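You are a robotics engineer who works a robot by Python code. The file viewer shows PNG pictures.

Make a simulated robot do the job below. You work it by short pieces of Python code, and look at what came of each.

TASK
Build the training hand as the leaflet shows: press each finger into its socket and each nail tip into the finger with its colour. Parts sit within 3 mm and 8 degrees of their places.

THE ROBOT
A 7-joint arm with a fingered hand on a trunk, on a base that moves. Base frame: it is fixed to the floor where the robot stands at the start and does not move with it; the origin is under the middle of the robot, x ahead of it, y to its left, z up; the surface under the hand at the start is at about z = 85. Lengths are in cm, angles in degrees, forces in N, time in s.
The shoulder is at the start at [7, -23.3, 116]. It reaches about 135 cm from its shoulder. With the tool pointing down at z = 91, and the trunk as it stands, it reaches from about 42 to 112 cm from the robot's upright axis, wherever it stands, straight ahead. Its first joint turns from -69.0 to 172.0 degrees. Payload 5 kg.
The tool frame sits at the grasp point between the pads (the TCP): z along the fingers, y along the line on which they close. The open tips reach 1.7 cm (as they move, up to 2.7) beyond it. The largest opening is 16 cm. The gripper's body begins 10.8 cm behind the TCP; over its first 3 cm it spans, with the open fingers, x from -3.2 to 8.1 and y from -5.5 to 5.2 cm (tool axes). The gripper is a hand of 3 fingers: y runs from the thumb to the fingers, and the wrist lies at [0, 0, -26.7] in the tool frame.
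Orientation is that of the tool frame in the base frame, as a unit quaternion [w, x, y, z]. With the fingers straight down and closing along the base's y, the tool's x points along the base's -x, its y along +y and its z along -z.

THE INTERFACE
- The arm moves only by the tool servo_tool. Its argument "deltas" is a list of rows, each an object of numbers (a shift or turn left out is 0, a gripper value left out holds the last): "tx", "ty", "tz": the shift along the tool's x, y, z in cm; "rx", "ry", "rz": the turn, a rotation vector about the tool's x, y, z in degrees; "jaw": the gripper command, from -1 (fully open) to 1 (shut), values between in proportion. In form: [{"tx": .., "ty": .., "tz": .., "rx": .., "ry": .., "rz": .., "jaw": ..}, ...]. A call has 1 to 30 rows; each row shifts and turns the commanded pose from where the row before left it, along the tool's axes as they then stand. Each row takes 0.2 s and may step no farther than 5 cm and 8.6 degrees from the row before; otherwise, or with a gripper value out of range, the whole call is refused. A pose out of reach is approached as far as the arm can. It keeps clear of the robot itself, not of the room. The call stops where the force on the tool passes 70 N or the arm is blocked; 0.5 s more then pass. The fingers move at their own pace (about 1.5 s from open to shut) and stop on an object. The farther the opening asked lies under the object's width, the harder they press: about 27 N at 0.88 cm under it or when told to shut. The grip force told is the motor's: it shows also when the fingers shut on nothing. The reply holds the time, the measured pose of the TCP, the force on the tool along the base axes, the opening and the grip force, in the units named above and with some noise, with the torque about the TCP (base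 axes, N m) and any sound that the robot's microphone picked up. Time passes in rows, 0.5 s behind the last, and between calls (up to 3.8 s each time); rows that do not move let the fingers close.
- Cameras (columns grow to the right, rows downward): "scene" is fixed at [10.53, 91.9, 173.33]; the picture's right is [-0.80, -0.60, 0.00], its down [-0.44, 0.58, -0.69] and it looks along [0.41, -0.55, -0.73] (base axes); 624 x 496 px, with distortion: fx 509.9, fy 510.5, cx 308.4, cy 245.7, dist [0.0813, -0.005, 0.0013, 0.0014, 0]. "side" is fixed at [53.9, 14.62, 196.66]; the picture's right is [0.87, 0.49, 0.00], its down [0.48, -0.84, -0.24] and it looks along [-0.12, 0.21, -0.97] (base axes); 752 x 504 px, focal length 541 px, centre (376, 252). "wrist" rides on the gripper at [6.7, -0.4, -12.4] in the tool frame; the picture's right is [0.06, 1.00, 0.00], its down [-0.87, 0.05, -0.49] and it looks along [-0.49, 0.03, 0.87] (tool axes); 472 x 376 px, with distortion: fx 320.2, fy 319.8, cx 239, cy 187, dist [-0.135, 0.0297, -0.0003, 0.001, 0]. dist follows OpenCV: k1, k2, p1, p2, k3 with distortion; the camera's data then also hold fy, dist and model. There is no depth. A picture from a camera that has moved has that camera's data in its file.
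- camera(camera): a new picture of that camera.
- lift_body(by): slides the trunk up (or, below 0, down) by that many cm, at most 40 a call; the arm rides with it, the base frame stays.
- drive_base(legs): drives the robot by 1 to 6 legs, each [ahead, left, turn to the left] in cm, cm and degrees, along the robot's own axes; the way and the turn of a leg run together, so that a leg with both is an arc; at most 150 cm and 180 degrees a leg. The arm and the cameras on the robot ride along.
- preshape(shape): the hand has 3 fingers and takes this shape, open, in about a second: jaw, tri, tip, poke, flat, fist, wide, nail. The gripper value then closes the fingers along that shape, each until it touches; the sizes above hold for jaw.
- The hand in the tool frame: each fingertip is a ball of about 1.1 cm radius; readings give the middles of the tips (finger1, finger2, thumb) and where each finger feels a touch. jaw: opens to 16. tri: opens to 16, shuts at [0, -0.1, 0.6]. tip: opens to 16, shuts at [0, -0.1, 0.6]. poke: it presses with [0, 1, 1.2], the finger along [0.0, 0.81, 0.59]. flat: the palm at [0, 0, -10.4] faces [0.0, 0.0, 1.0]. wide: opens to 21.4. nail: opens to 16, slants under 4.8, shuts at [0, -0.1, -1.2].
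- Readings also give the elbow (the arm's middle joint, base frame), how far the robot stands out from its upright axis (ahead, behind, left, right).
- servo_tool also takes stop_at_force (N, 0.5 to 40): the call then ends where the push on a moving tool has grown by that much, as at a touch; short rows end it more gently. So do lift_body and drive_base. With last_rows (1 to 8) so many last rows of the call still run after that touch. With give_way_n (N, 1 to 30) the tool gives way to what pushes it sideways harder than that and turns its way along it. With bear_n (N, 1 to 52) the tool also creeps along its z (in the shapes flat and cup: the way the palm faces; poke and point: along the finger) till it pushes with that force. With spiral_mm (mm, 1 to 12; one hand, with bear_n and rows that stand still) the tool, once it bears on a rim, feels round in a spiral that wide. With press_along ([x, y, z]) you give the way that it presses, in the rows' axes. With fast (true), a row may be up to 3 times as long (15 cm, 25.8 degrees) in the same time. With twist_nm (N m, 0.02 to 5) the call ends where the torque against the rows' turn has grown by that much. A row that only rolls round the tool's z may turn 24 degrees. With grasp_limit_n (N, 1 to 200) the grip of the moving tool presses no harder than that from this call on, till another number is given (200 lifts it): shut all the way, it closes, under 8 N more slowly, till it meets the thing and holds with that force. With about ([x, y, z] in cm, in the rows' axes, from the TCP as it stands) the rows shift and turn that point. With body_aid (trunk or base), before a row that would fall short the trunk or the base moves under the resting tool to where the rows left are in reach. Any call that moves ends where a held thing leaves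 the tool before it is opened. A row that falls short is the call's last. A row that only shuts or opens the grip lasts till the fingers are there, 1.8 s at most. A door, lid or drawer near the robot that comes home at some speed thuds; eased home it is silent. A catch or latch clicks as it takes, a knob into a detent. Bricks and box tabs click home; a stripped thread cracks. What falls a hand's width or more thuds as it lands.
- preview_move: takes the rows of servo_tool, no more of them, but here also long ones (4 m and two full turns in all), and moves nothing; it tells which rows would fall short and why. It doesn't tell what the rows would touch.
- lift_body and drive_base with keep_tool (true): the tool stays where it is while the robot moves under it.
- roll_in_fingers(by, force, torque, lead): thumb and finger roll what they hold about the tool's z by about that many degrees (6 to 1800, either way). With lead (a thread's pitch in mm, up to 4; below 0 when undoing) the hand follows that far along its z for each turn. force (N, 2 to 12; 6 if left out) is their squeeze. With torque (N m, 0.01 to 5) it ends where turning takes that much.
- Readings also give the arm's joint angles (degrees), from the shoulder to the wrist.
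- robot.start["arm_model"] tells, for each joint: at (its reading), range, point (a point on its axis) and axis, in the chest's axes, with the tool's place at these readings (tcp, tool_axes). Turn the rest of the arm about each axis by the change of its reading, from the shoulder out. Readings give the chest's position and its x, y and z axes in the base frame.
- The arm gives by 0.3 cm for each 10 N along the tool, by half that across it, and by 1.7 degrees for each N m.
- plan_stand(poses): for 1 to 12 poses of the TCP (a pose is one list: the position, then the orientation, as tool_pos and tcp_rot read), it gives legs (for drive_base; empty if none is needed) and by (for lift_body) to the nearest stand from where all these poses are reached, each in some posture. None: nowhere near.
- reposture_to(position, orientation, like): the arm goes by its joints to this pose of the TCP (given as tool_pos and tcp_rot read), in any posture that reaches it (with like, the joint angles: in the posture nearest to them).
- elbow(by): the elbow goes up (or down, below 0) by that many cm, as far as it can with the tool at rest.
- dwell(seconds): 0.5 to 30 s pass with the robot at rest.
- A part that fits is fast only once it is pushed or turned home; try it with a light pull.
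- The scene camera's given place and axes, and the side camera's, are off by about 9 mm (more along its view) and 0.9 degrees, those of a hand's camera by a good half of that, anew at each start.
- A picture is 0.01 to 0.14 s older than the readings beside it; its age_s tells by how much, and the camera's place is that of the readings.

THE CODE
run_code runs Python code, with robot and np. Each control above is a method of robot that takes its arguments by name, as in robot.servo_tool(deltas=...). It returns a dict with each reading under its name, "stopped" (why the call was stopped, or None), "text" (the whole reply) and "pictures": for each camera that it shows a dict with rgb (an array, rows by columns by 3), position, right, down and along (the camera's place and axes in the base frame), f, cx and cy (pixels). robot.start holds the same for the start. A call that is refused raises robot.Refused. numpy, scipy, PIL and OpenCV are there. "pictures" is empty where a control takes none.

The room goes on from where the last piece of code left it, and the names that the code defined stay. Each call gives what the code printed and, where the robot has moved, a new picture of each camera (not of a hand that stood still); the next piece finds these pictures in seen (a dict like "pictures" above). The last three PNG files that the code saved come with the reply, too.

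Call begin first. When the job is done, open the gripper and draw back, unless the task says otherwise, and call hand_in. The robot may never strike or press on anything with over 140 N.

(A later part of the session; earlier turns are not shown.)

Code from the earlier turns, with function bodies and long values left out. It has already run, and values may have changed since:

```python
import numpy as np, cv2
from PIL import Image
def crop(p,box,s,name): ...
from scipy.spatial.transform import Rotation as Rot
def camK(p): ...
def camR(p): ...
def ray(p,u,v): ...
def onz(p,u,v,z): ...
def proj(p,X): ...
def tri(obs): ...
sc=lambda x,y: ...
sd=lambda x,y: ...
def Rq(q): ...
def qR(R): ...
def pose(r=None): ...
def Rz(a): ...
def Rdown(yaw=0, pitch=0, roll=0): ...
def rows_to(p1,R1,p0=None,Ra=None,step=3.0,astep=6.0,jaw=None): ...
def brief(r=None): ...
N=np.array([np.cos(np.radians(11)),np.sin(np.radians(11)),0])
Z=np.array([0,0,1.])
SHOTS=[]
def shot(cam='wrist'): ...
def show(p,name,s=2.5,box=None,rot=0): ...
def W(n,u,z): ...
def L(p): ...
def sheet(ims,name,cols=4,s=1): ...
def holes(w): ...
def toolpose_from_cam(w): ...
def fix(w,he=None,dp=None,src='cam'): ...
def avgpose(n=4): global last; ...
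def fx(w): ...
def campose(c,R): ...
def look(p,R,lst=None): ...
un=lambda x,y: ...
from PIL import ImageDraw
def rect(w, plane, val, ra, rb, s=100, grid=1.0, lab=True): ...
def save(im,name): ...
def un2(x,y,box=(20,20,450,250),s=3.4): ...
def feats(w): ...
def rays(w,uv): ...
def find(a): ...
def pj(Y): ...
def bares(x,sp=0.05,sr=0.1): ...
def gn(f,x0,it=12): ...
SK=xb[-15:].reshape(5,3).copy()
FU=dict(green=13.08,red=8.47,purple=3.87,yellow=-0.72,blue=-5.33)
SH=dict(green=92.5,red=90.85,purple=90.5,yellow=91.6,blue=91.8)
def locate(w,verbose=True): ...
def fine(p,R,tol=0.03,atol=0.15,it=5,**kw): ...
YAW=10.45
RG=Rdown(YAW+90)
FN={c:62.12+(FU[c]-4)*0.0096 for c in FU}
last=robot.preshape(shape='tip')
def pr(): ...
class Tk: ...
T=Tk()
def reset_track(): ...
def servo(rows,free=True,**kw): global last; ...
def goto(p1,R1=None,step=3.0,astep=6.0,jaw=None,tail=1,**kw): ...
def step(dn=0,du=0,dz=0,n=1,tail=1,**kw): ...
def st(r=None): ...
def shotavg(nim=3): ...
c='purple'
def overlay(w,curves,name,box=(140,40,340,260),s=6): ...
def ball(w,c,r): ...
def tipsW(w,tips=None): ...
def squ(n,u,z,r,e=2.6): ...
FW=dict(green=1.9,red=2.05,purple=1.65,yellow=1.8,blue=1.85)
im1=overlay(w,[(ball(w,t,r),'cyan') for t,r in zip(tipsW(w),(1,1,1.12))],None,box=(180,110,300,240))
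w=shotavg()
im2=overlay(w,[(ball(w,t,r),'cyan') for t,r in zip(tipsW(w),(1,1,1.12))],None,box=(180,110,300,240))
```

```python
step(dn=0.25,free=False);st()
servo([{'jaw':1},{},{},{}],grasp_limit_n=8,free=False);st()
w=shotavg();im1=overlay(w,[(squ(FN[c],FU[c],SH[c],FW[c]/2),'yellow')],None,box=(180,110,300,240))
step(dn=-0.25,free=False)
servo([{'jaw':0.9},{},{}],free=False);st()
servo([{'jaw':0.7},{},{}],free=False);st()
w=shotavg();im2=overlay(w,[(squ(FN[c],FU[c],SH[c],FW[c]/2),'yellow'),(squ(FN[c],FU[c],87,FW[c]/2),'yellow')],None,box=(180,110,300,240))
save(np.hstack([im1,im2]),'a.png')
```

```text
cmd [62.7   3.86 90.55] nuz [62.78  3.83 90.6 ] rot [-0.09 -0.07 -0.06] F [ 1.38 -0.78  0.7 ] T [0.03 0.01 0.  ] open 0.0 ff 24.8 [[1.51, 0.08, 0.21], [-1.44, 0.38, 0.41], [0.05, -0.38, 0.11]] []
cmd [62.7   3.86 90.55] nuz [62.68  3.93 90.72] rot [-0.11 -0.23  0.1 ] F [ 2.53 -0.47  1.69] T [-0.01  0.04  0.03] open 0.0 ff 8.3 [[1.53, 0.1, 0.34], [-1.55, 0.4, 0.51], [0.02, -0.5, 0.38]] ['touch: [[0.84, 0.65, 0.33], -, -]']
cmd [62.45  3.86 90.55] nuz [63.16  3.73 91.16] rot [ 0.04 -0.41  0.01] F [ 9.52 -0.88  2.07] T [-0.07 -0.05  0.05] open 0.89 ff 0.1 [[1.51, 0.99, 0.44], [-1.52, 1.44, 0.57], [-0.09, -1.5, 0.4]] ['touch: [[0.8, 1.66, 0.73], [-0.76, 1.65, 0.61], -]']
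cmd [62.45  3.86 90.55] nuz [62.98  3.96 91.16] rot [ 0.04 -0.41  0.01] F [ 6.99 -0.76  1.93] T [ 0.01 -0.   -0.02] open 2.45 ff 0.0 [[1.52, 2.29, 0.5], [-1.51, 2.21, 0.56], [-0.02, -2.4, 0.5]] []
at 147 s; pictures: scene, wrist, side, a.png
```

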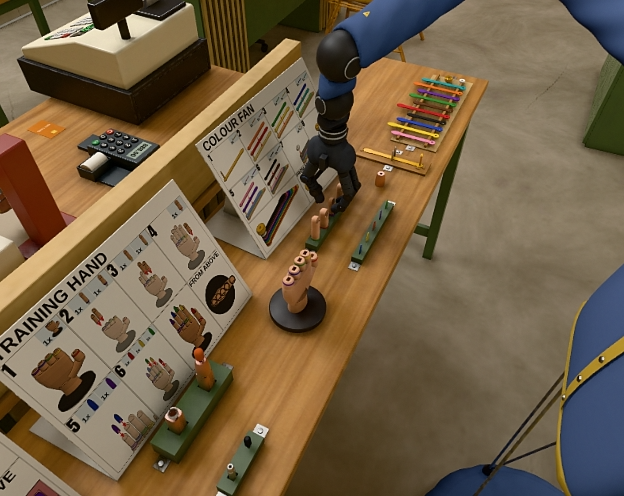

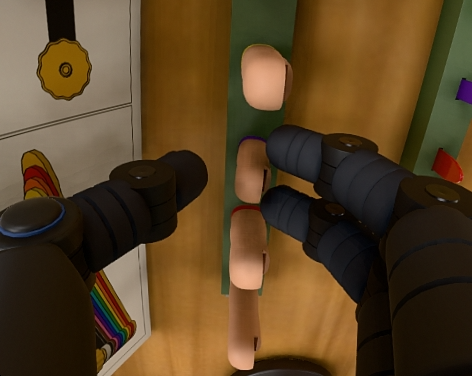

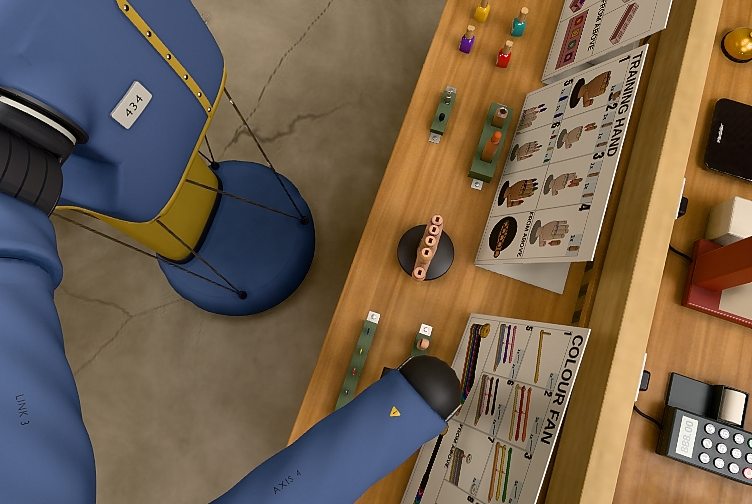

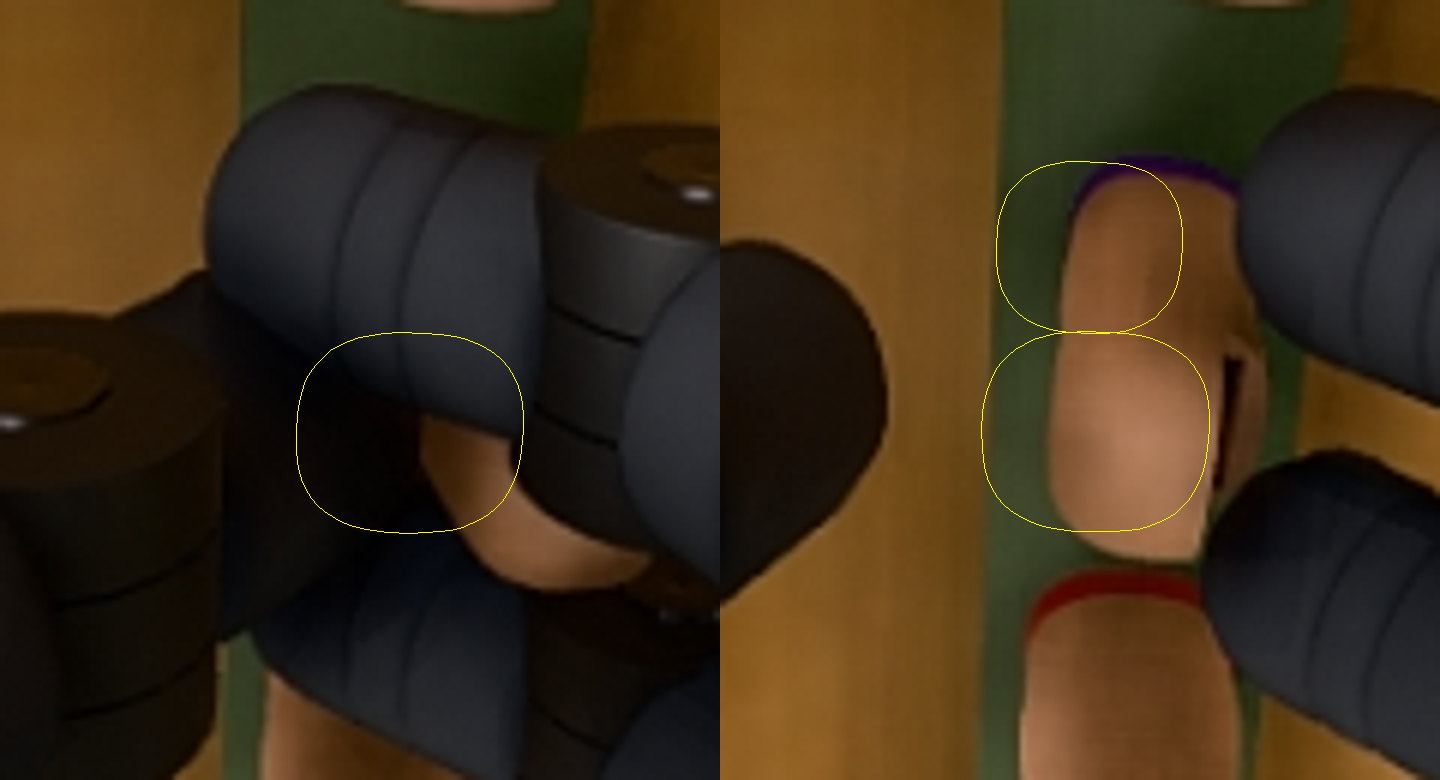

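```python
print(last['text'])
last=robot.dwell(seconds=1.5);print(last['text'])
reset_track()
w=locate(shotavg())
sheet([shot('scene')['rgb'][60:300,230:470]],'a.png',cols=1,s=5)
```

```text
t: 147.3
tool_pos: [61.07, 15.91, 91.16]
tcp_rot: [-0.003, 0.769, -0.64, 0.002]
ft_force: [0.5, 0.8, 0.5]
mean force: [7.01, 0.59, 1.93]
wrist_torque: [0.01, 0.0, -0.02]
opening: 2.45
finger_force: 0.0
shape: tip
fingertips: [[1.52, 2.29, 0.5], [-1.51, 2.21, 0.56], [-0.02, -2.4, 0.5]]
joint angles: [112.4, 47.3, -126.3, 112.1, -66.5, 6.2, -28.0]
elbow: [42.04, -18.68, 143.99]
joints allow a turn about the tool's z of: [200.0, -140.0]
trunk travel left (down, up): [-69.6, 24.4]
robot x, y, heading: [-14.24, 34.0, 10.9]
stands out: [78.2, 28.0, 28.0, 73.1]
chest position: [-13.53, 33.36, 130.55]
chest axes: [[0.9815, 0.1912, -0.0042], [-0.1912, 0.9815, 0.0045], [0.005, -0.0037, 1.0]]
t: 148.9
tool_pos: [61.09, 15.92, 91.14]
tcp_rot: [-0.002, 0.768, -0.64, 0.001]
ft_force: [-0.3, -0.2, -0.3]
mean force: [-0.05, -0.11, 0.03]
wrist_torque: [-0.01, 0.02, 0.01]
opening: 2.43
finger_force: 0.1
shape: tip
fingertips: [[1.52, 2.29, 0.5], [-1.51, 2.21, 0.56], [-0.02, -2.4, 0.5]]
joint angles: [112.4, 47.3, -126.3, 112.0, -66.5, 6.2, -28.1]
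elbow: [42.04, -18.68, 143.99]
trunk travel left (down, up): [-69.6, 24.4]
robot x, y, heading: [-14.23, 34.0, 10.9]
stands out: [78.2, 28.0, 28.0, 73.1]
chest position: [-13.51, 33.36, 130.55]
chest axes: [[0.9815, 0.1912, -0.0043], [-0.1912, 0.9815, 0.0045], [0.0051, -0.0036, 1.0]]
loc n=9 med 1.11 px dp [ 0.03 -0.2   0.04] [-0.03 -0.   -0.06] true [63.04  3.78 91.18]
at 149 s; pictures: scene, wrist, side, a.png
```

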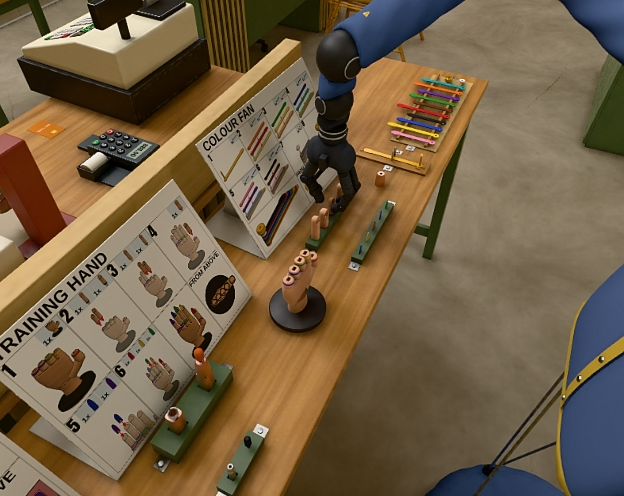

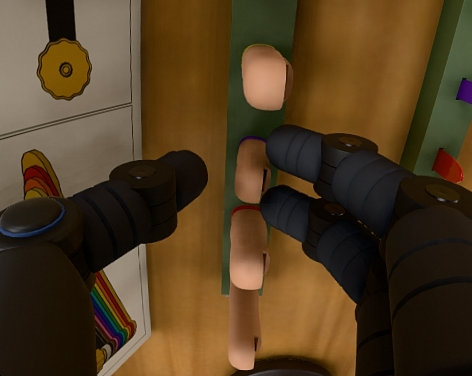

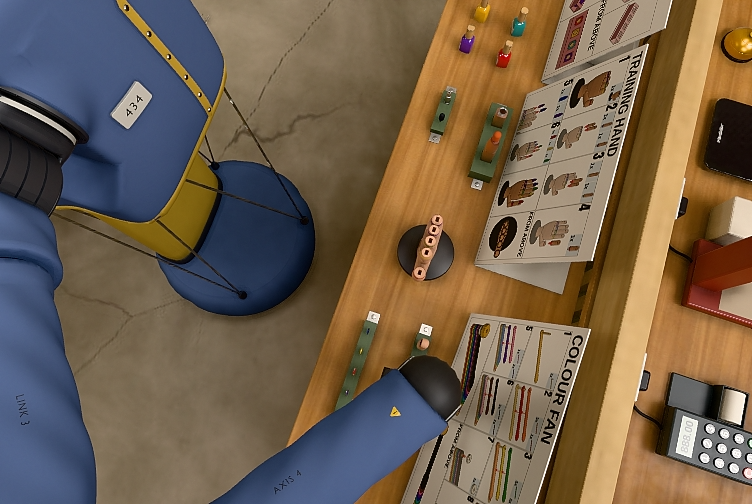

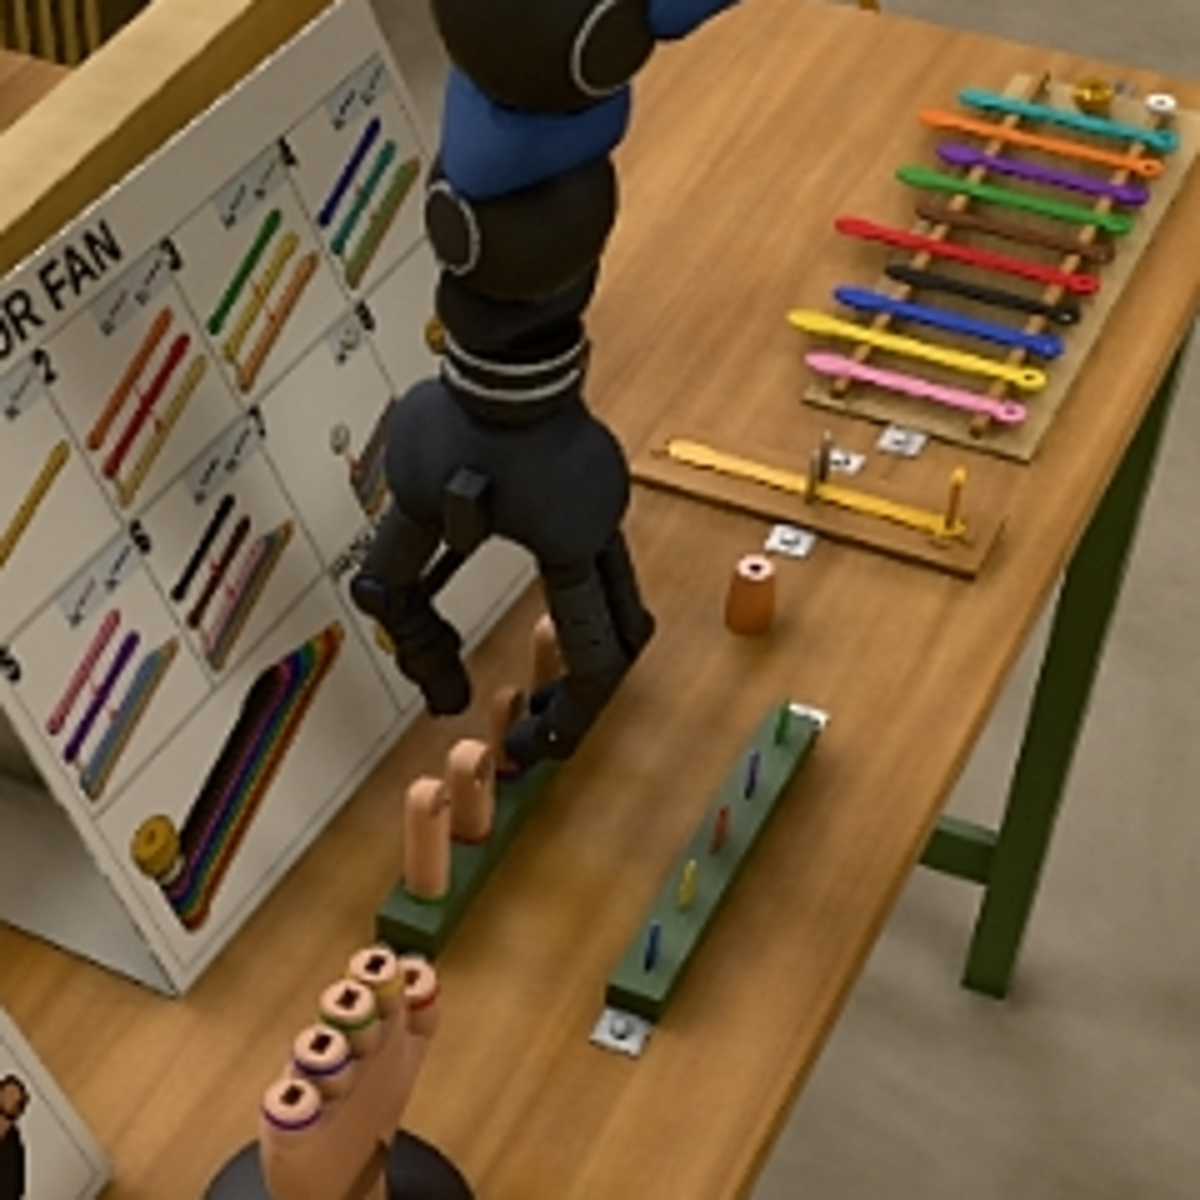

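```python
servo([{'jaw':0.5},{}],grasp_limit_n=200)
goto(W(62.3,3.87,100),RG,step=1.5);st()
N2=Rz(YAW)@np.array([1.,0,0]);U2=Rz(YAW)@np.array([0,1.,0])
RF,RT=1.0,1.12
def pinch_geom(wd,pen,side=1,dz=0.2):
    Dc=RF+RT+wd-pen; dy=np.sqrt(Dc**2-1.5**2-dz**2)
    f=np.array([1.5*side,dy/2-0.075,0.6]); t=np.array([0,-dy/2-0.075,0.6-dz])
    e=(f-t)/Dc; c=t+e*(RT+wd/2-pen/2)
    return f,t,e,c
def pinch_R(e,phi):
    up=np.array([0,0,-1.]); up=up-e*(up@e); up/=np.linalg.norm(up)
    A=np.c_[e,up,np.cross(e,up)]; B=np.c_[-N2,Z,np.cross(-N2,Z)]
    return Rot.from_rotvec(N2*np.radians(phi)).as_matrix()@B@A.T
def handpts(p,R,f,t):
    out={}
    for nm,c,sg,r in [('f1',[1.5,f[1],f[2]],1,RF),('f2',[-1.5,f[1],f[2]],1,RF),('th',t,-1,RT)]:
        c=np.array(c,float); j3=c+3.3*np.array([0,.81*sg,-.59]); j2=j3+4.2*np.array([0,.55*sg,-.83]); j1=np.array([c[0],4*sg,-13])
        P_=[];r_=[]
        for a,b,r0,r1 in [(c,j3,r,r+.1),(j3,j2,r+.25,r+.3),(j2,j1,r+.5,r+.6)]:
            for s_ in np.linspace(0,1,12): P_.append(a+(b-a)*s_);r_.append(r0+(r1-r0)*s_)
        out[nm]=(L(p+np.array(P_)@R.T),np.array(r_))
    g=np.array([[x,y,z] for x in np.linspace(-2.2,2.2,4) for y in np.linspace(-4.5,4.2,7) for z in(-11.5,-14)]+[[x,y,z] for x in (4,5.5,7.2) for y in (-1.5,0,1.2) for z in (-11.7,-14)])
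    out['body']=(L(p+g@R.T),np.ones(len(g)))
    return out
def clear(h,boxes):
    res=[]
    for bn,(lo,hi) in boxes.items():
        for nm,(P_,r) in h.items():
            d=np.linalg.norm(np.maximum(0,np.maximum(np.array(lo)-P_,P_-np.array(hi))),axis=1)-r
            res.append((round(float(d.min()),2),nm,bn))
    return sorted(res)
FL=dict(green=6.9,red=5.25,purple=4.9,yellow=6.0,blue=6.15)
def fboxes(c,n,u,z):
    h=FW[c]/2
    return {c+'_lo':((n-h,u-h,z),(n+h,u+h,z+FL[c]-1.35)),c+'_up':((n-h+.4,u-h,z),(n+h,u+h,z+FL[c]))}
def rackboxes(cs):
    b={'rack':((60.6,-7.6,85),(63.7,15.4,87)),'nails':((49.7,-6.4,85),(52.5,14.3,89.6)),'orange':((54,-14,85),(57.5,-10.5,90))}
    for c in cs: b.update(fboxes(c,FN[c],FU[c],86.97))
    return b
c='blue'
f,t,e,cc=pinch_geom(1.8,0.2)
for phi in (20,30):
    R=pinch_R(e,phi); p=W(FN[c],FU[c],87+2.3)-R@cc
    print(phi,L(p),clear(handpts(p,R,f,t),rackboxes(['yellow','purple','red','green']))[:4], clear(handpts(p,R,f+[0,.9,0],t-[0,.9,0]),rackboxes(['yellow','purple','red','green']))[:2])
    rows=rows_to(p+8*Z,R,T.p,T.R,step=5,astep=8.5); rows+=rows_to(p,R,p+8*Z,R,step=5)
    p2=SK[1]+2.3*Z-R@cc
    rows+=rows_to(p+22*Z,R,p,R,step=25)+rows_to(p2+9*Z,R,p+22*Z,R,step=25)+rows_to(p2,R,p2+9*Z,R,step=25)
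    print(robot.preview_move(deltas=rows)['text'])
```

```text
track off [-0.51  0.04 -0.57]
cmd [61.79  3.91 99.43] nuz [61.79  3.91 99.43] rot [ 0.43  0.2  -0.06] F [0.29 0.96 0.8 ] T [-0.01  0.03 -0.03] open 3.89 ff 0.0 [[1.47, 3.05, 0.63], [-1.55, 3.0, 0.71], [-0.04, -3.19, 0.47]] []
20 [62.36 -4.83 90.  ] [(0.03, 'f2', 'yellow_lo'), (0.11, 'f2', 'yellow_up'), (1.19, 'th', 'rack'), (1.33, 'f1', 'rack')] [(-0.07, 'f2', 'yellow_lo'), (0.21, 'f2', 'yellow_up')]
every row is in reach
fingertips at the last pose, as now bent (base frame): [[46.9, 43.2, 102.0], [47.6, 46.0, 102.8], [53.2, 43.4, 101.4]]
30 [62.35 -4.96 90.08] [(0.29, 'f2', 'yellow_lo'), (0.3, 'f2', 'yellow_up'), (1.19, 'th', 'rack'), (1.33, 'f1', 'rack')] [(0.13, 'f2', 'yellow_lo'), (0.36, 'f2', 'yellow_up')]
every row is in reach
fingertips at the last pose, as now bent (base frame): [[46.9, 43.1, 102.1], [47.6, 45.8, 103.3], [53.2, 43.4, 101.4]]
at 152 s; pictures: scene, wrist, side
```

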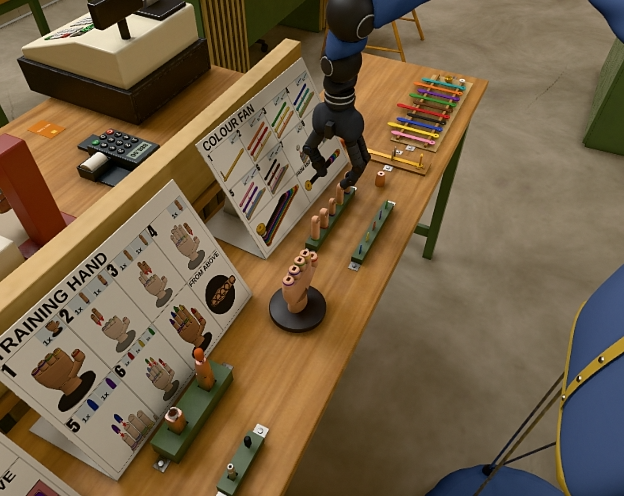

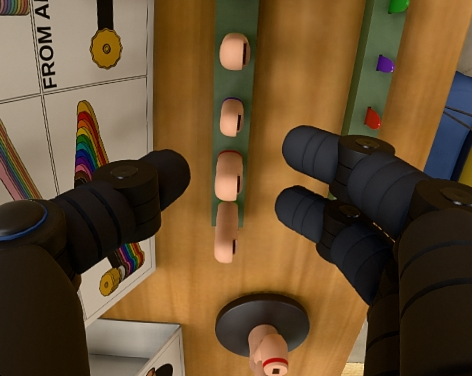

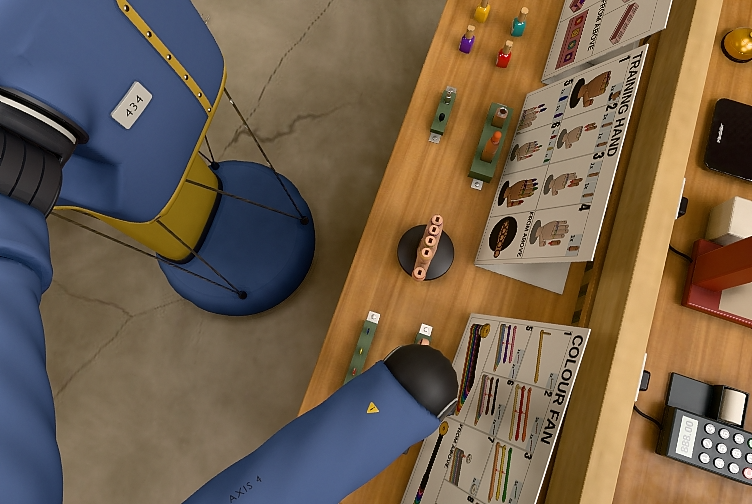

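```python
def setjaw(j,**kw): return servo([{'jaw':j},{}],**kw)
def settle(n=4):
    # small dithers give fresh readings for the tracker
    for d,a in [((.1,0,0),(.4,0,0)),((0,.1,0),(0,.4,0)),((-.1,0,0),(-.4,0,0)),((0,-.1,0),(0,-.4,0))]*(n//4):
        servo([dict(tx=d[0],ty=d[1],rx=a[0],ry=a[1]),{}])
c='blue'; f,t,e,cc=pinch_geom(1.8,0.2); RP=pinch_R(e,33); pg=W(FN[c],FU[c],87+2.3)-RP@cc
goto(pg+11*Z,RP); setjaw(0.6); settle(8); goto(pg+9*Z,RP); st()
w=locate(shotavg())
goto(pg+5*Z,RP,step=1);st()
w=locate(shotavg())
overlay(w,[(ball(w,t_,r),'cyan') for t_,r in zip(tipsW(w),(1,1,1.12))]+[(squ(FN[c],FU[c],87.0,FW[c]/2),'yellow'),(squ(FN[c],FU[c],SH[c],FW[c]/2),'yellow')],'a.png',box=(140,20,340,240));
```

```text
cmd [62.36 -4.98 99.1 ] nuz [62.44 -4.88 99.09] rot [ 31.88   9.57 -22.17] F [ 0.67  0.28 -0.1 ] T [-0.02  0.02  0.  ] open 3.2 ff 0.0 [[1.46, 2.58, 0.63], [-1.55, 2.66, 0.58], [-0.04, -2.79, 0.48]] []
loc n=42 med 2.33 px dp [-0.04  0.06  0.02] [ 0.09  0.27 -0.11] true [62.32 -4.93 99.12]
cmd [62.35 -5.01 95.1 ] nuz [62.34 -5.13 95.09] rot [ 31.9    9.74 -22.17] F [ 0.12 -0.43  0.6 ] T [-0.01 -0.03 -0.01] open 3.2 ff 0.0 [[1.46, 2.58, 0.63], [-1.55, 2.66, 0.58], [-0.04, -2.79, 0.48]] []
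loc n=21 med 2.10 px dp [-0.06 -0.05 -0.11] [ 0.21  0.15 -0.13] true [62.29 -5.06 94.99]
at 161 s; pictures: scene, wrist, side, a.png
```

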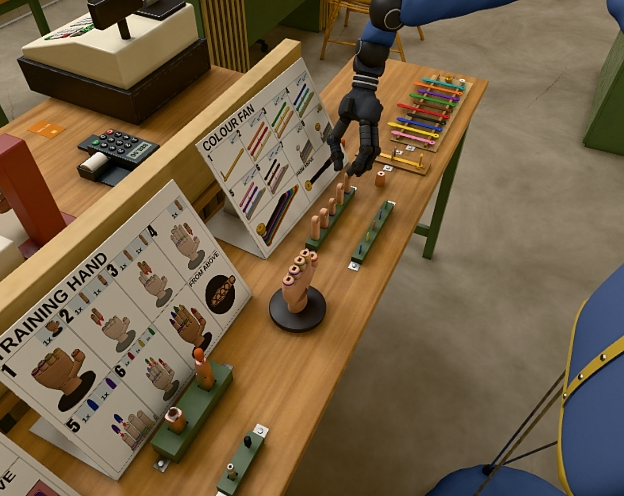

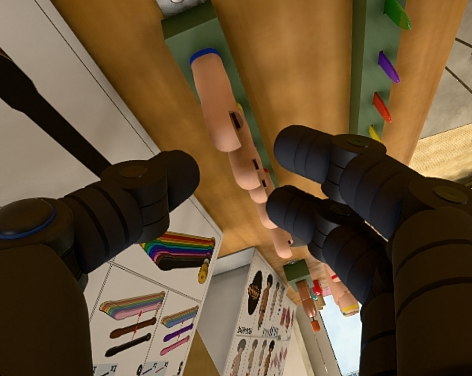

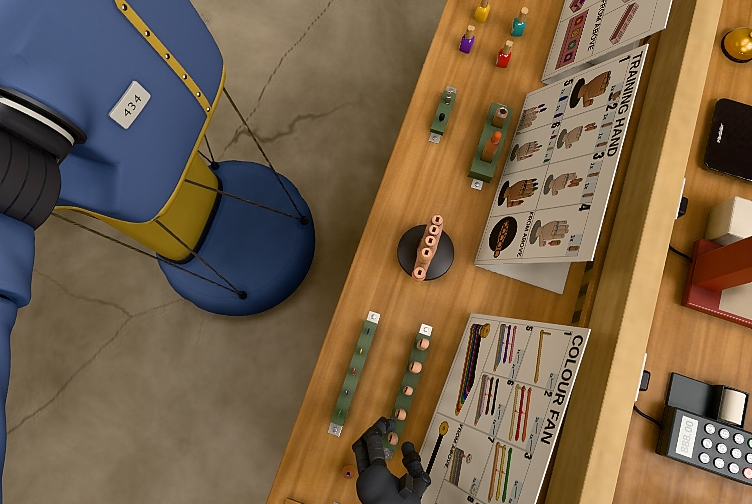

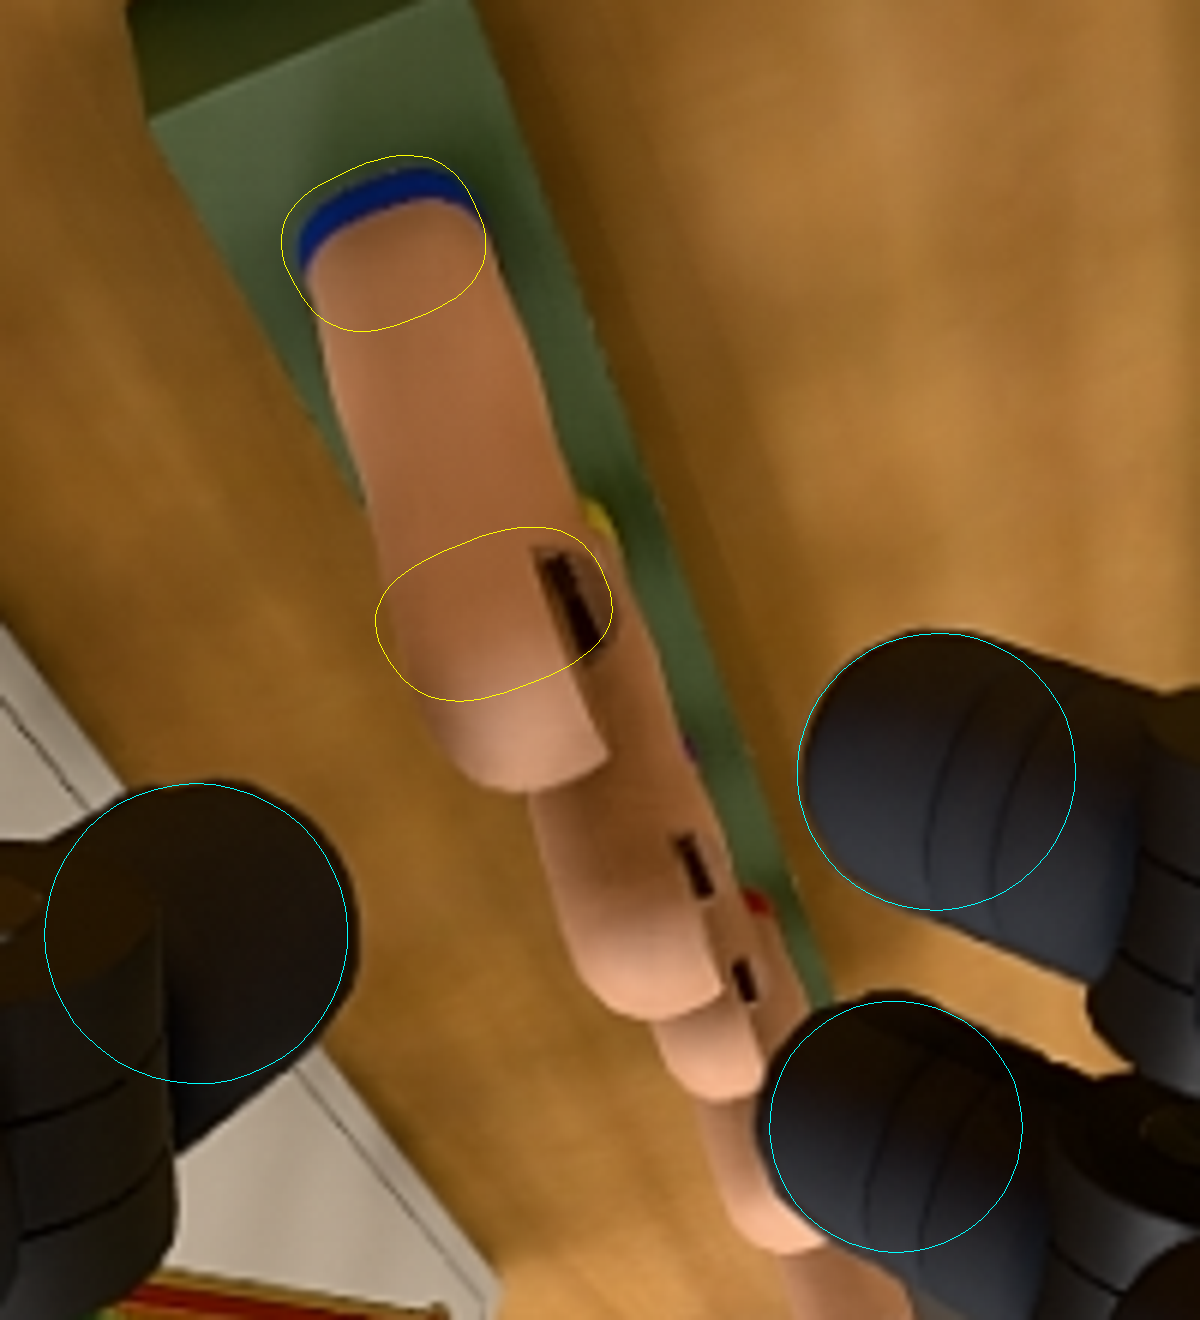

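```python
def ov(w,extra,box=(170,90,330,250),s=5,balls=True):
    return overlay(w,([(ball(w,t_,r),'cyan') for t_,r in zip(tipsW(w),(1,1,1.12))] if balls else [])+extra,None,box=box,s=s)
def rk(c): return [(squ(FN[c],FU[c],87.0,FW[c]/2),'yellow'),(squ(FN[c],FU[c],SH[c],FW[c]/2),'yellow')]
RG_=RG; RG=RP
goto(pg+2.5*Z,RP,step=.8,stop_at_force=4);st()
goto(pg,RP,step=.8,stop_at_force=4);st()
w0=shotavg()
setjaw(0.72);st()
servo([{'jaw':1},{},{},{}],grasp_limit_n=6,free=False);st()
w1=shotavg()
save(np.hstack([ov(w0,rk(c)),ov(w1,rk(c))]),'a.png')
```

```text
cmd [62.37 -5.02 92.58] nuz [62.51 -5.16 92.47] rot [-0.16  0.26  0.17] F [-0.33 -1.16  0.1 ] T [-0.03  0.02  0.  ] open 3.2 ff 0.1 [[1.46, 2.58, 0.63], [-1.55, 2.66, 0.58], [-0.04, -2.79, 0.48]] []
cmd [62.36 -5.   90.11] nuz [62.4  -5.04 90.17] rot [-0.1   0.11  0.29] F [-0.39  0.08 -0.5 ] T [-0.02  0.01  0.01] open 3.2 ff 0.2 [[1.46, 2.58, 0.63], [-1.55, 2.66, 0.58], [-0.04, -2.79, 0.48]] []
cmd [62.36 -5.   90.11] nuz [62.41 -5.03 90.19] rot [-0.13  0.13  0.23] F [-0.13 -0.   -0.13] T [-0.02  0.   -0.02] open 2.18 ff 0.1 [[1.48, 2.05, 0.68], [-1.51, 2.09, 0.58], [0.01, -2.23, 0.45]] []
cmd [62.36 -5.   90.11] nuz [62.41 -5.03 90.18] rot [-0.13  0.13  0.23] F [-0.04  0.09  0.02] T [-0.01 -0.04  0.  ] open 0.84 ff 6.2 [[1.51, 1.79, 0.59], [-1.53, 0.81, 0.52], [0.03, -1.52, 0.36]] ['touch: [[1.1, 1.08, 0.51], [-0.85, 1.22, -0.63], [0.42, -0.62, 0.56]]']
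at 166 s; pictures: scene, wrist, side, a.png
```

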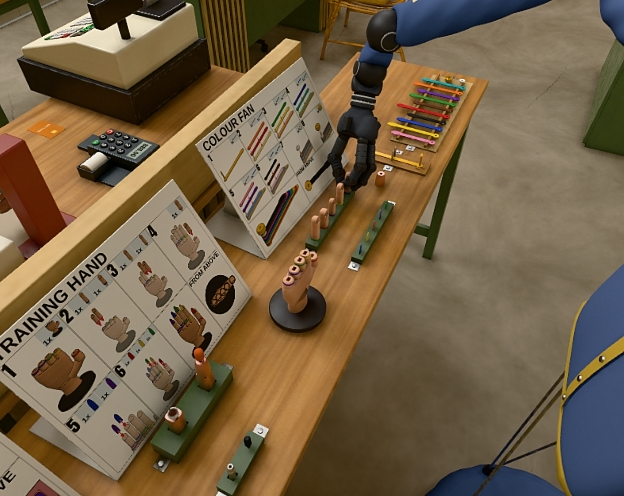

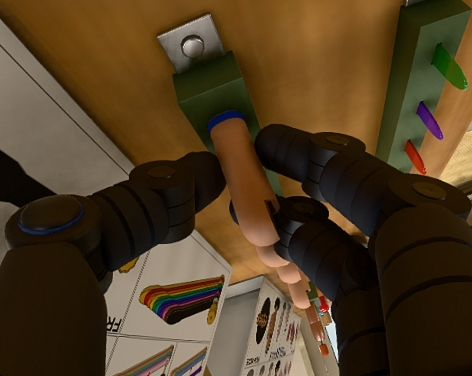

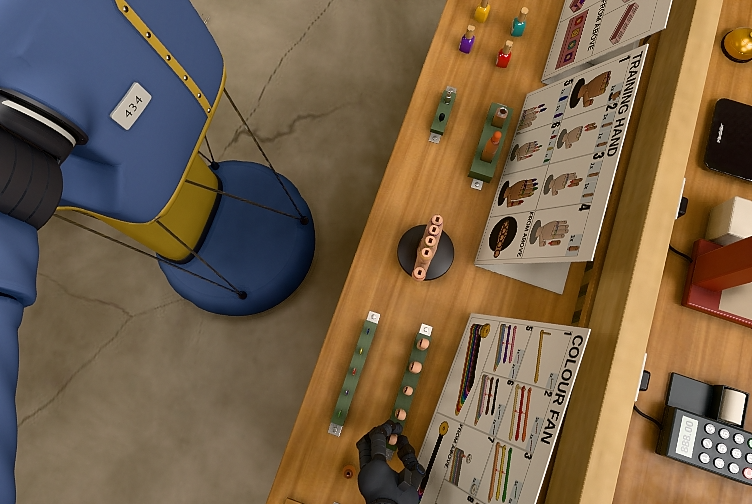

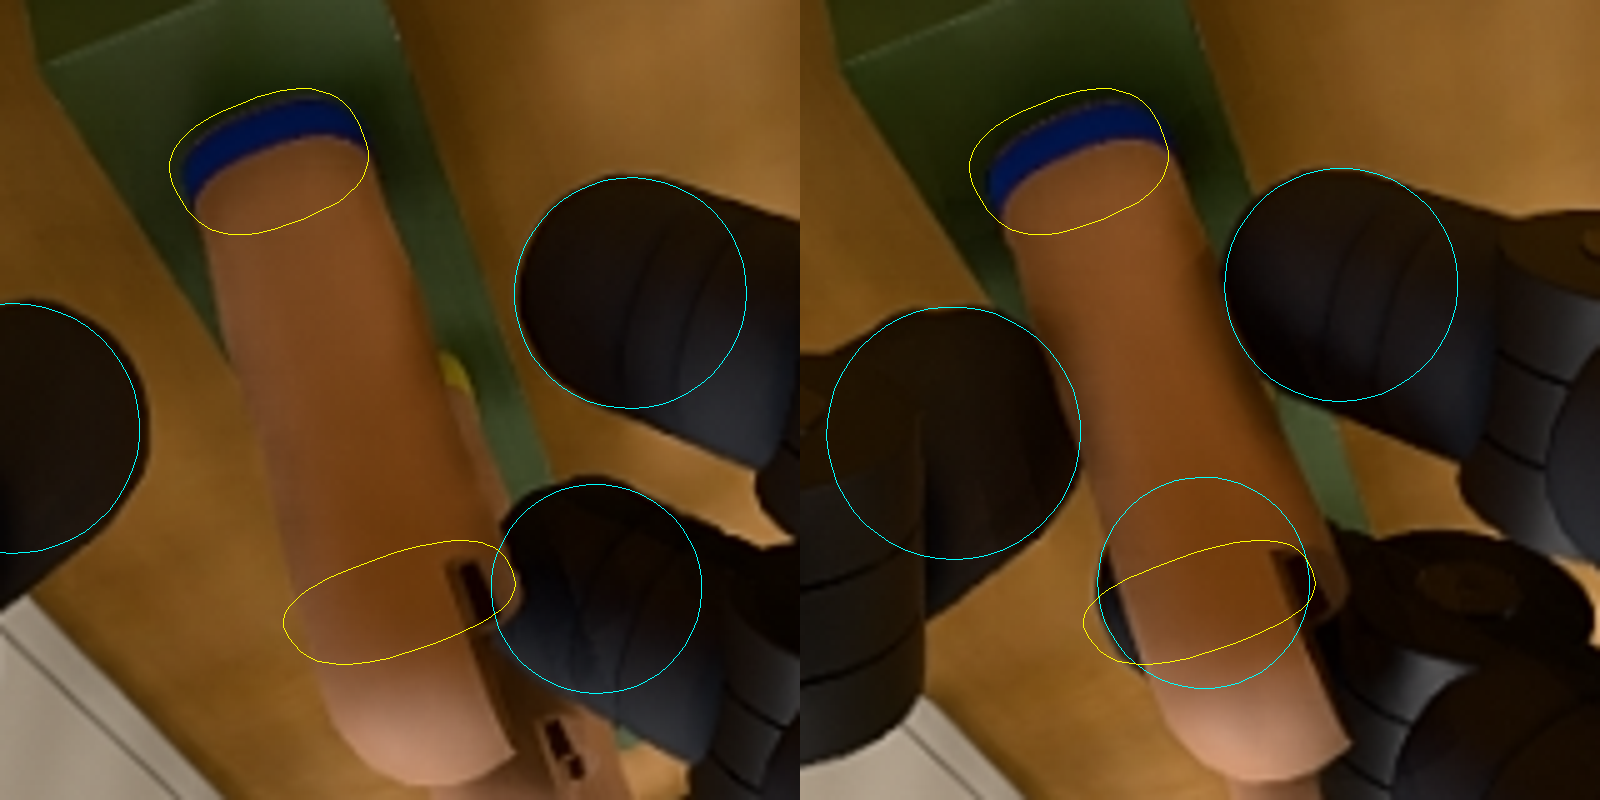

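```python
step(dz=0.5,n=3);st()
w2=shotavg()
last=robot.dwell(seconds=5);st()
w3=shotavg()
def rk2(w,c,p0):  # rack outline carried along with the tool
    d=w['tool'][0]-p0
    return [(X+d,col) for X,col in rk(c)]
p0=w1['tool'][0]
save(np.hstack([ov(w2,rk2(w2,c,p0)),ov(w3,rk2(w3,c,p0))]),'a.png')
```

```text
cmd [62.37 -5.   90.61] nuz [62.42 -4.96 90.63] rot [-0.13  0.13  0.23] F [ 0.16 -0.23  0.4 ] T [0.01 0.01 0.  ] open 0.8 ff 5.8 [[1.51, 1.79, 0.59], [-1.53, 0.81, 0.52], [0.03, -1.52, 0.36]] ['touch: [[1.16, 1.05, 0.6], [-0.82, 1.17, -0.77], [0.41, -0.64, 0.53]]']
cmd [62.37 -5.   90.61] nuz [62.42 -4.97 90.61] rot [-0.26  0.2   0.16] F [ 0.07 -0.48 -0.3 ] T [-0.02 -0.03 -0.02] open 0.8 ff 6.1 [[1.51, 1.79, 0.59], [-1.53, 0.81, 0.52], [0.03, -1.52, 0.36]] ['touch: [[1.1, 1.04, 0.59], [-0.7, 1.19, -0.6], [0.43, -0.62, 0.47]]']
at 172 s; pictures: scene, wrist, side, a.png
```

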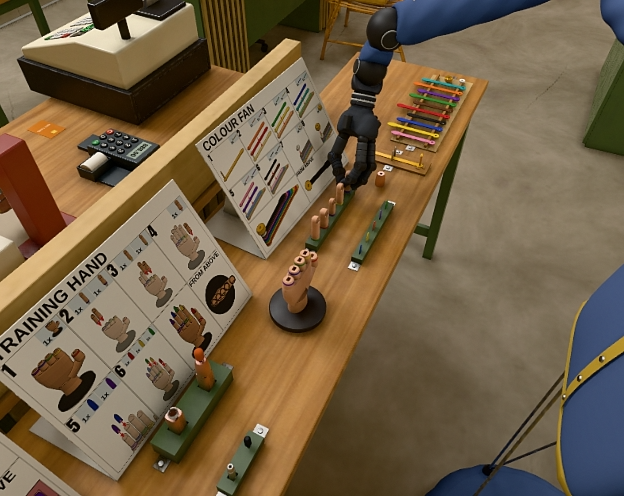

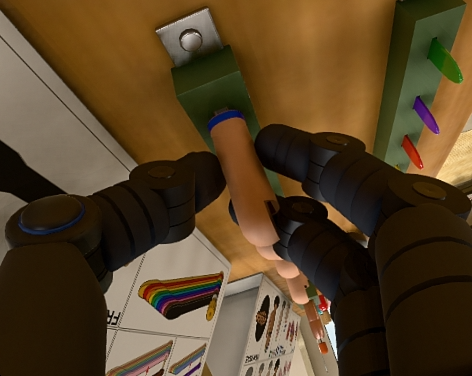

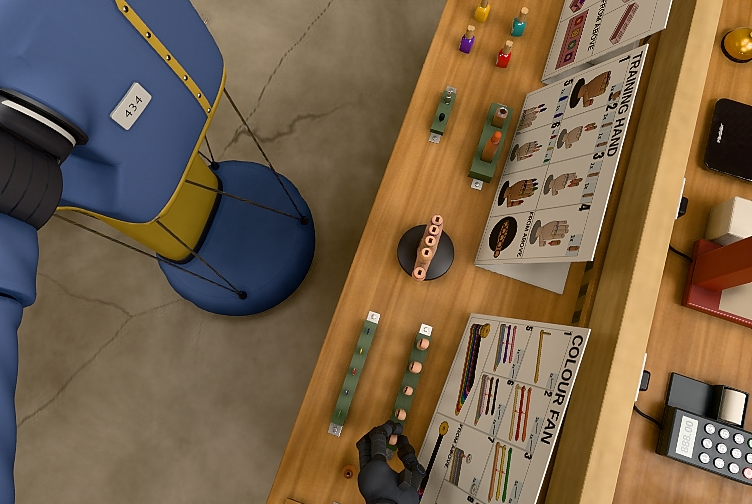

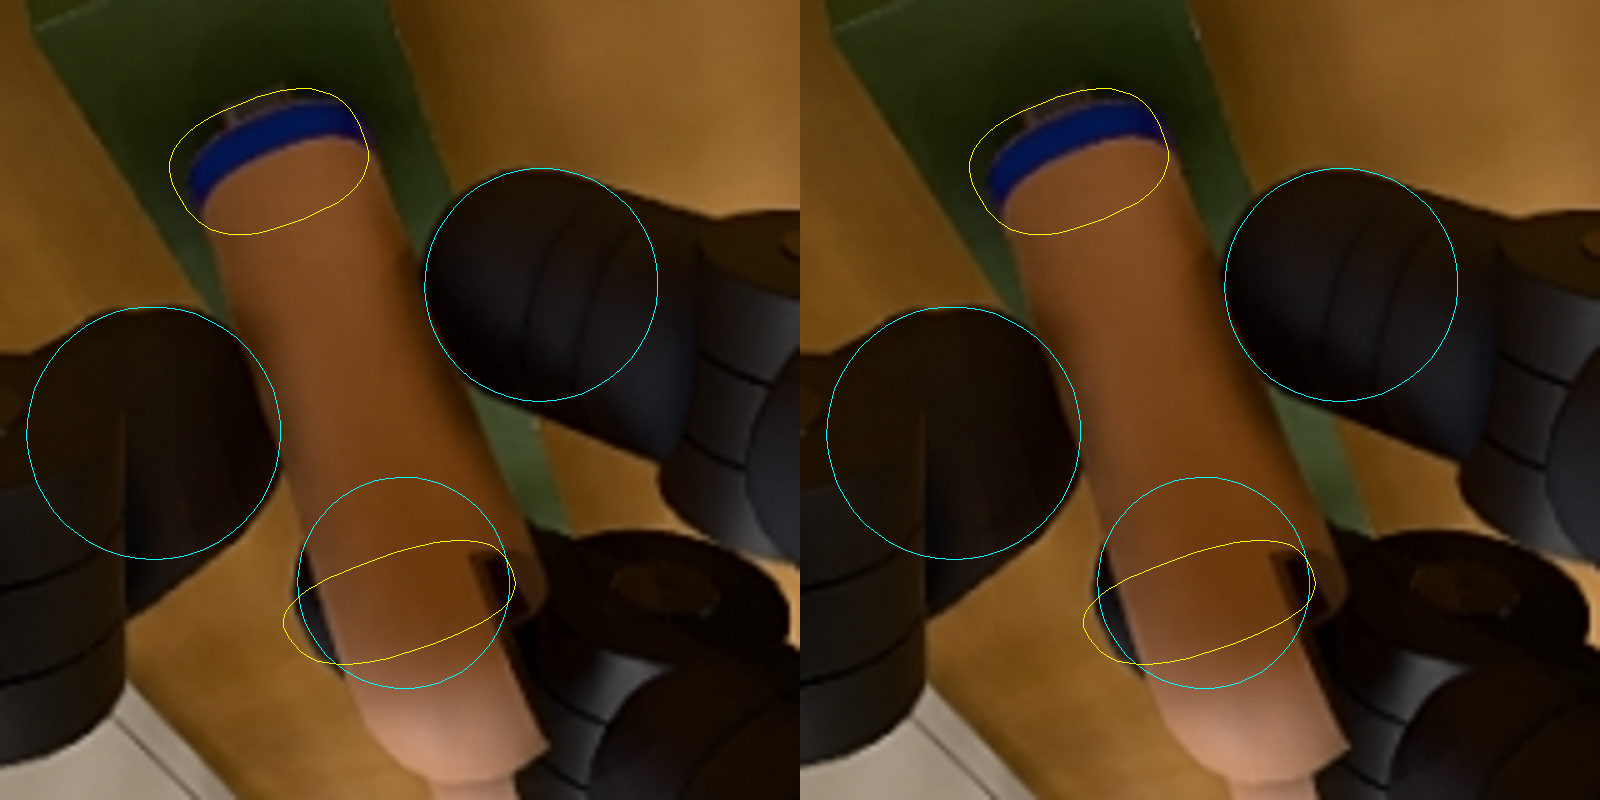

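```python
step(dz=1.5,n=4);st()
w4=shotavg()
step(dz=6,n=4);st()
w5=shotavg()
save(np.hstack([ov(w4,[],box=(185,85,265,165),s=10,balls=False),ov(w5,[],box=(185,85,265,165),s=10,balls=False)]),'a.png')
```

```text
cmd [62.36 -5.   92.1 ] nuz [62.32 -5.02 92.02] rot [-0.06  0.06  0.11] F [ 0.82  0.55 -0.8 ] T [-0.02  0.    0.01] open 0.79 ff 6.5 [[1.51, 1.79, 0.59], [-1.53, 0.81, 0.52], [0.03, -1.52, 0.36]] ['touch: [[1.06, 1.03, 0.63], -, [0.45, -0.59, 0.62]]']
cmd [62.35 -4.99 98.09] nuz [62.25 -4.95 98.02] rot [-0.11  0.16  0.14] F [-0.63 -0.08 -0.3 ] T [ 0.    0.02 -0.02] open 0.79 ff 5.9 [[1.51, 1.79, 0.59], [-1.53, 0.81, 0.52], [0.03, -1.52, 0.36]] ['touch: [[1.04, 0.97, 0.66], -, [0.38, -0.63, 0.59]]']
at 175 s; pictures: scene, wrist, side, a.png
```

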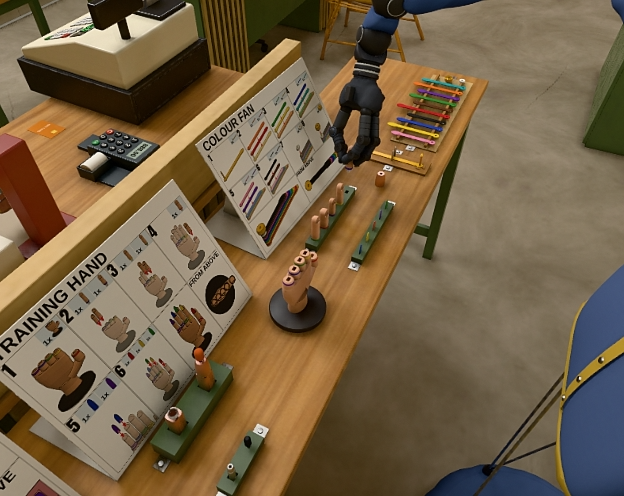

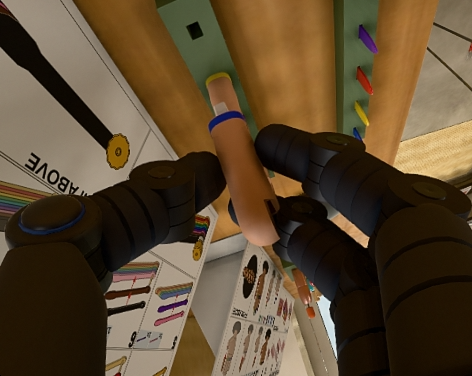

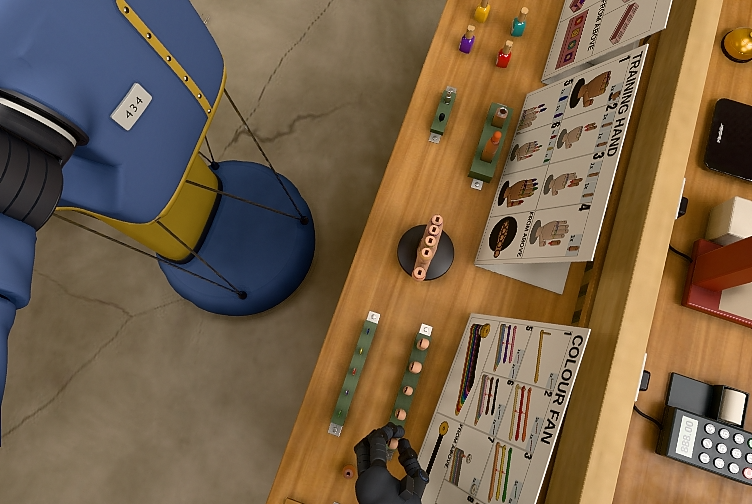

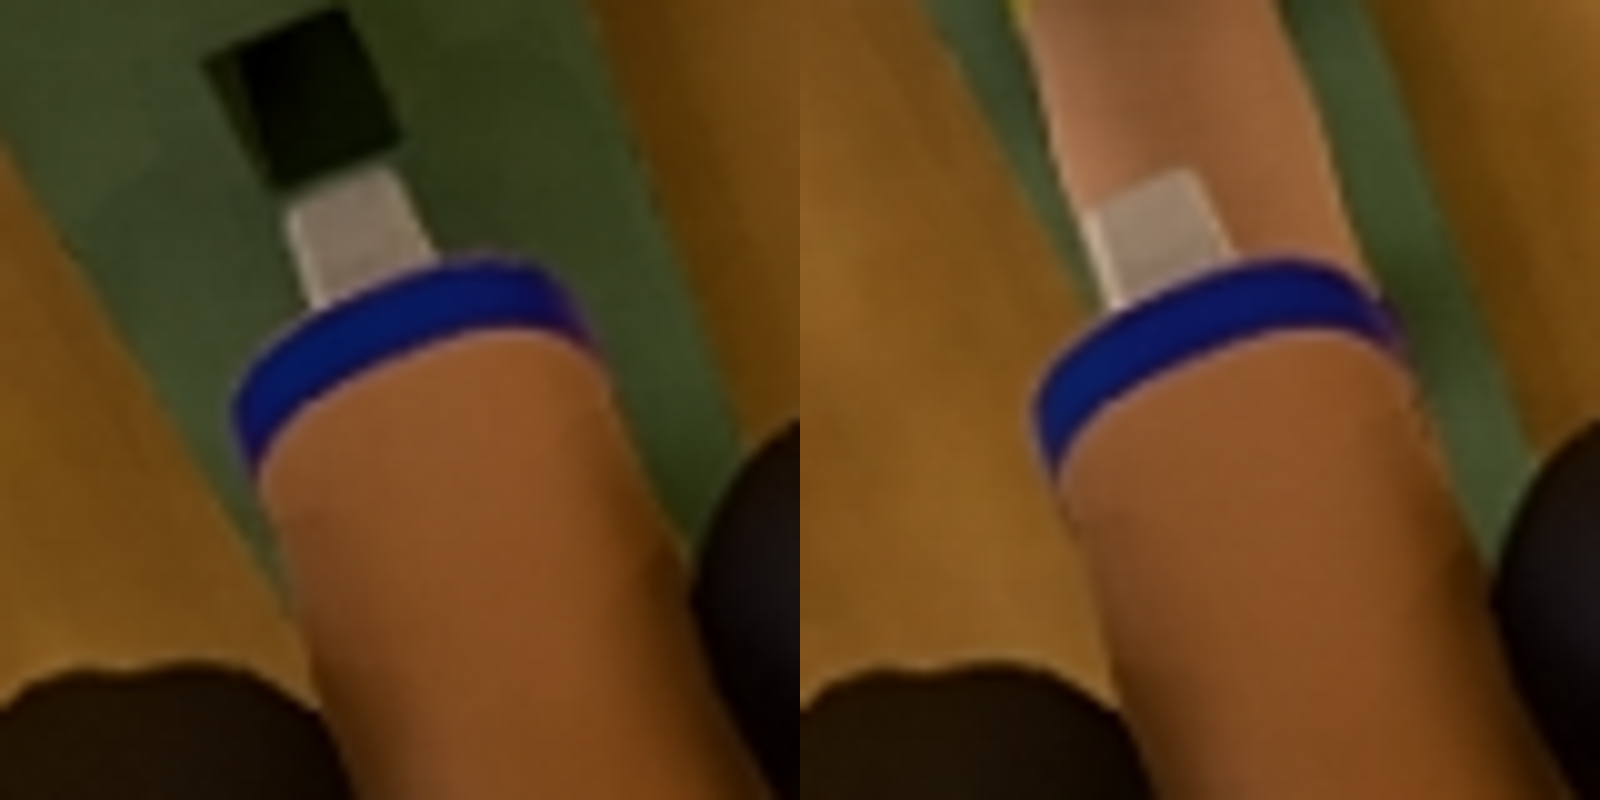

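```python
a=rect(w4,'z',87.0,(-6.5,-4),(60.8,63.3),s=280,grid=.25)
b=rect(w5,'z',87.0,(-6.5,-4),(60.8,63.3),s=280,grid=.25)
save(np.hstack([a,b]),'a.png')
a=rect(w0,'u',-5.35,(60,64),(86,94),s=120,grid=.5)
b=rect(w4,'u',-5.35,(60,64),(88,96),s=120,grid=.5)
cimg=rect(w4,'u',-5.35-.45,(61,63),(87.5,91.5),s=240,grid=.25)
save(np.hstack([a,b,cimg]),'b.png')
a=rect(w0,'z',91.8,(-6.8,-3.8),(60.5,63.5),s=220,grid=.25)
b=rect(w4,'z',93.8,(-6.8,-3.8),(60.5,63.5),s=220,grid=.25)
save(np.hstack([a,b]),'c.png')
```

```text
at 175 s; pictures: a.png, b.png, c.png
```

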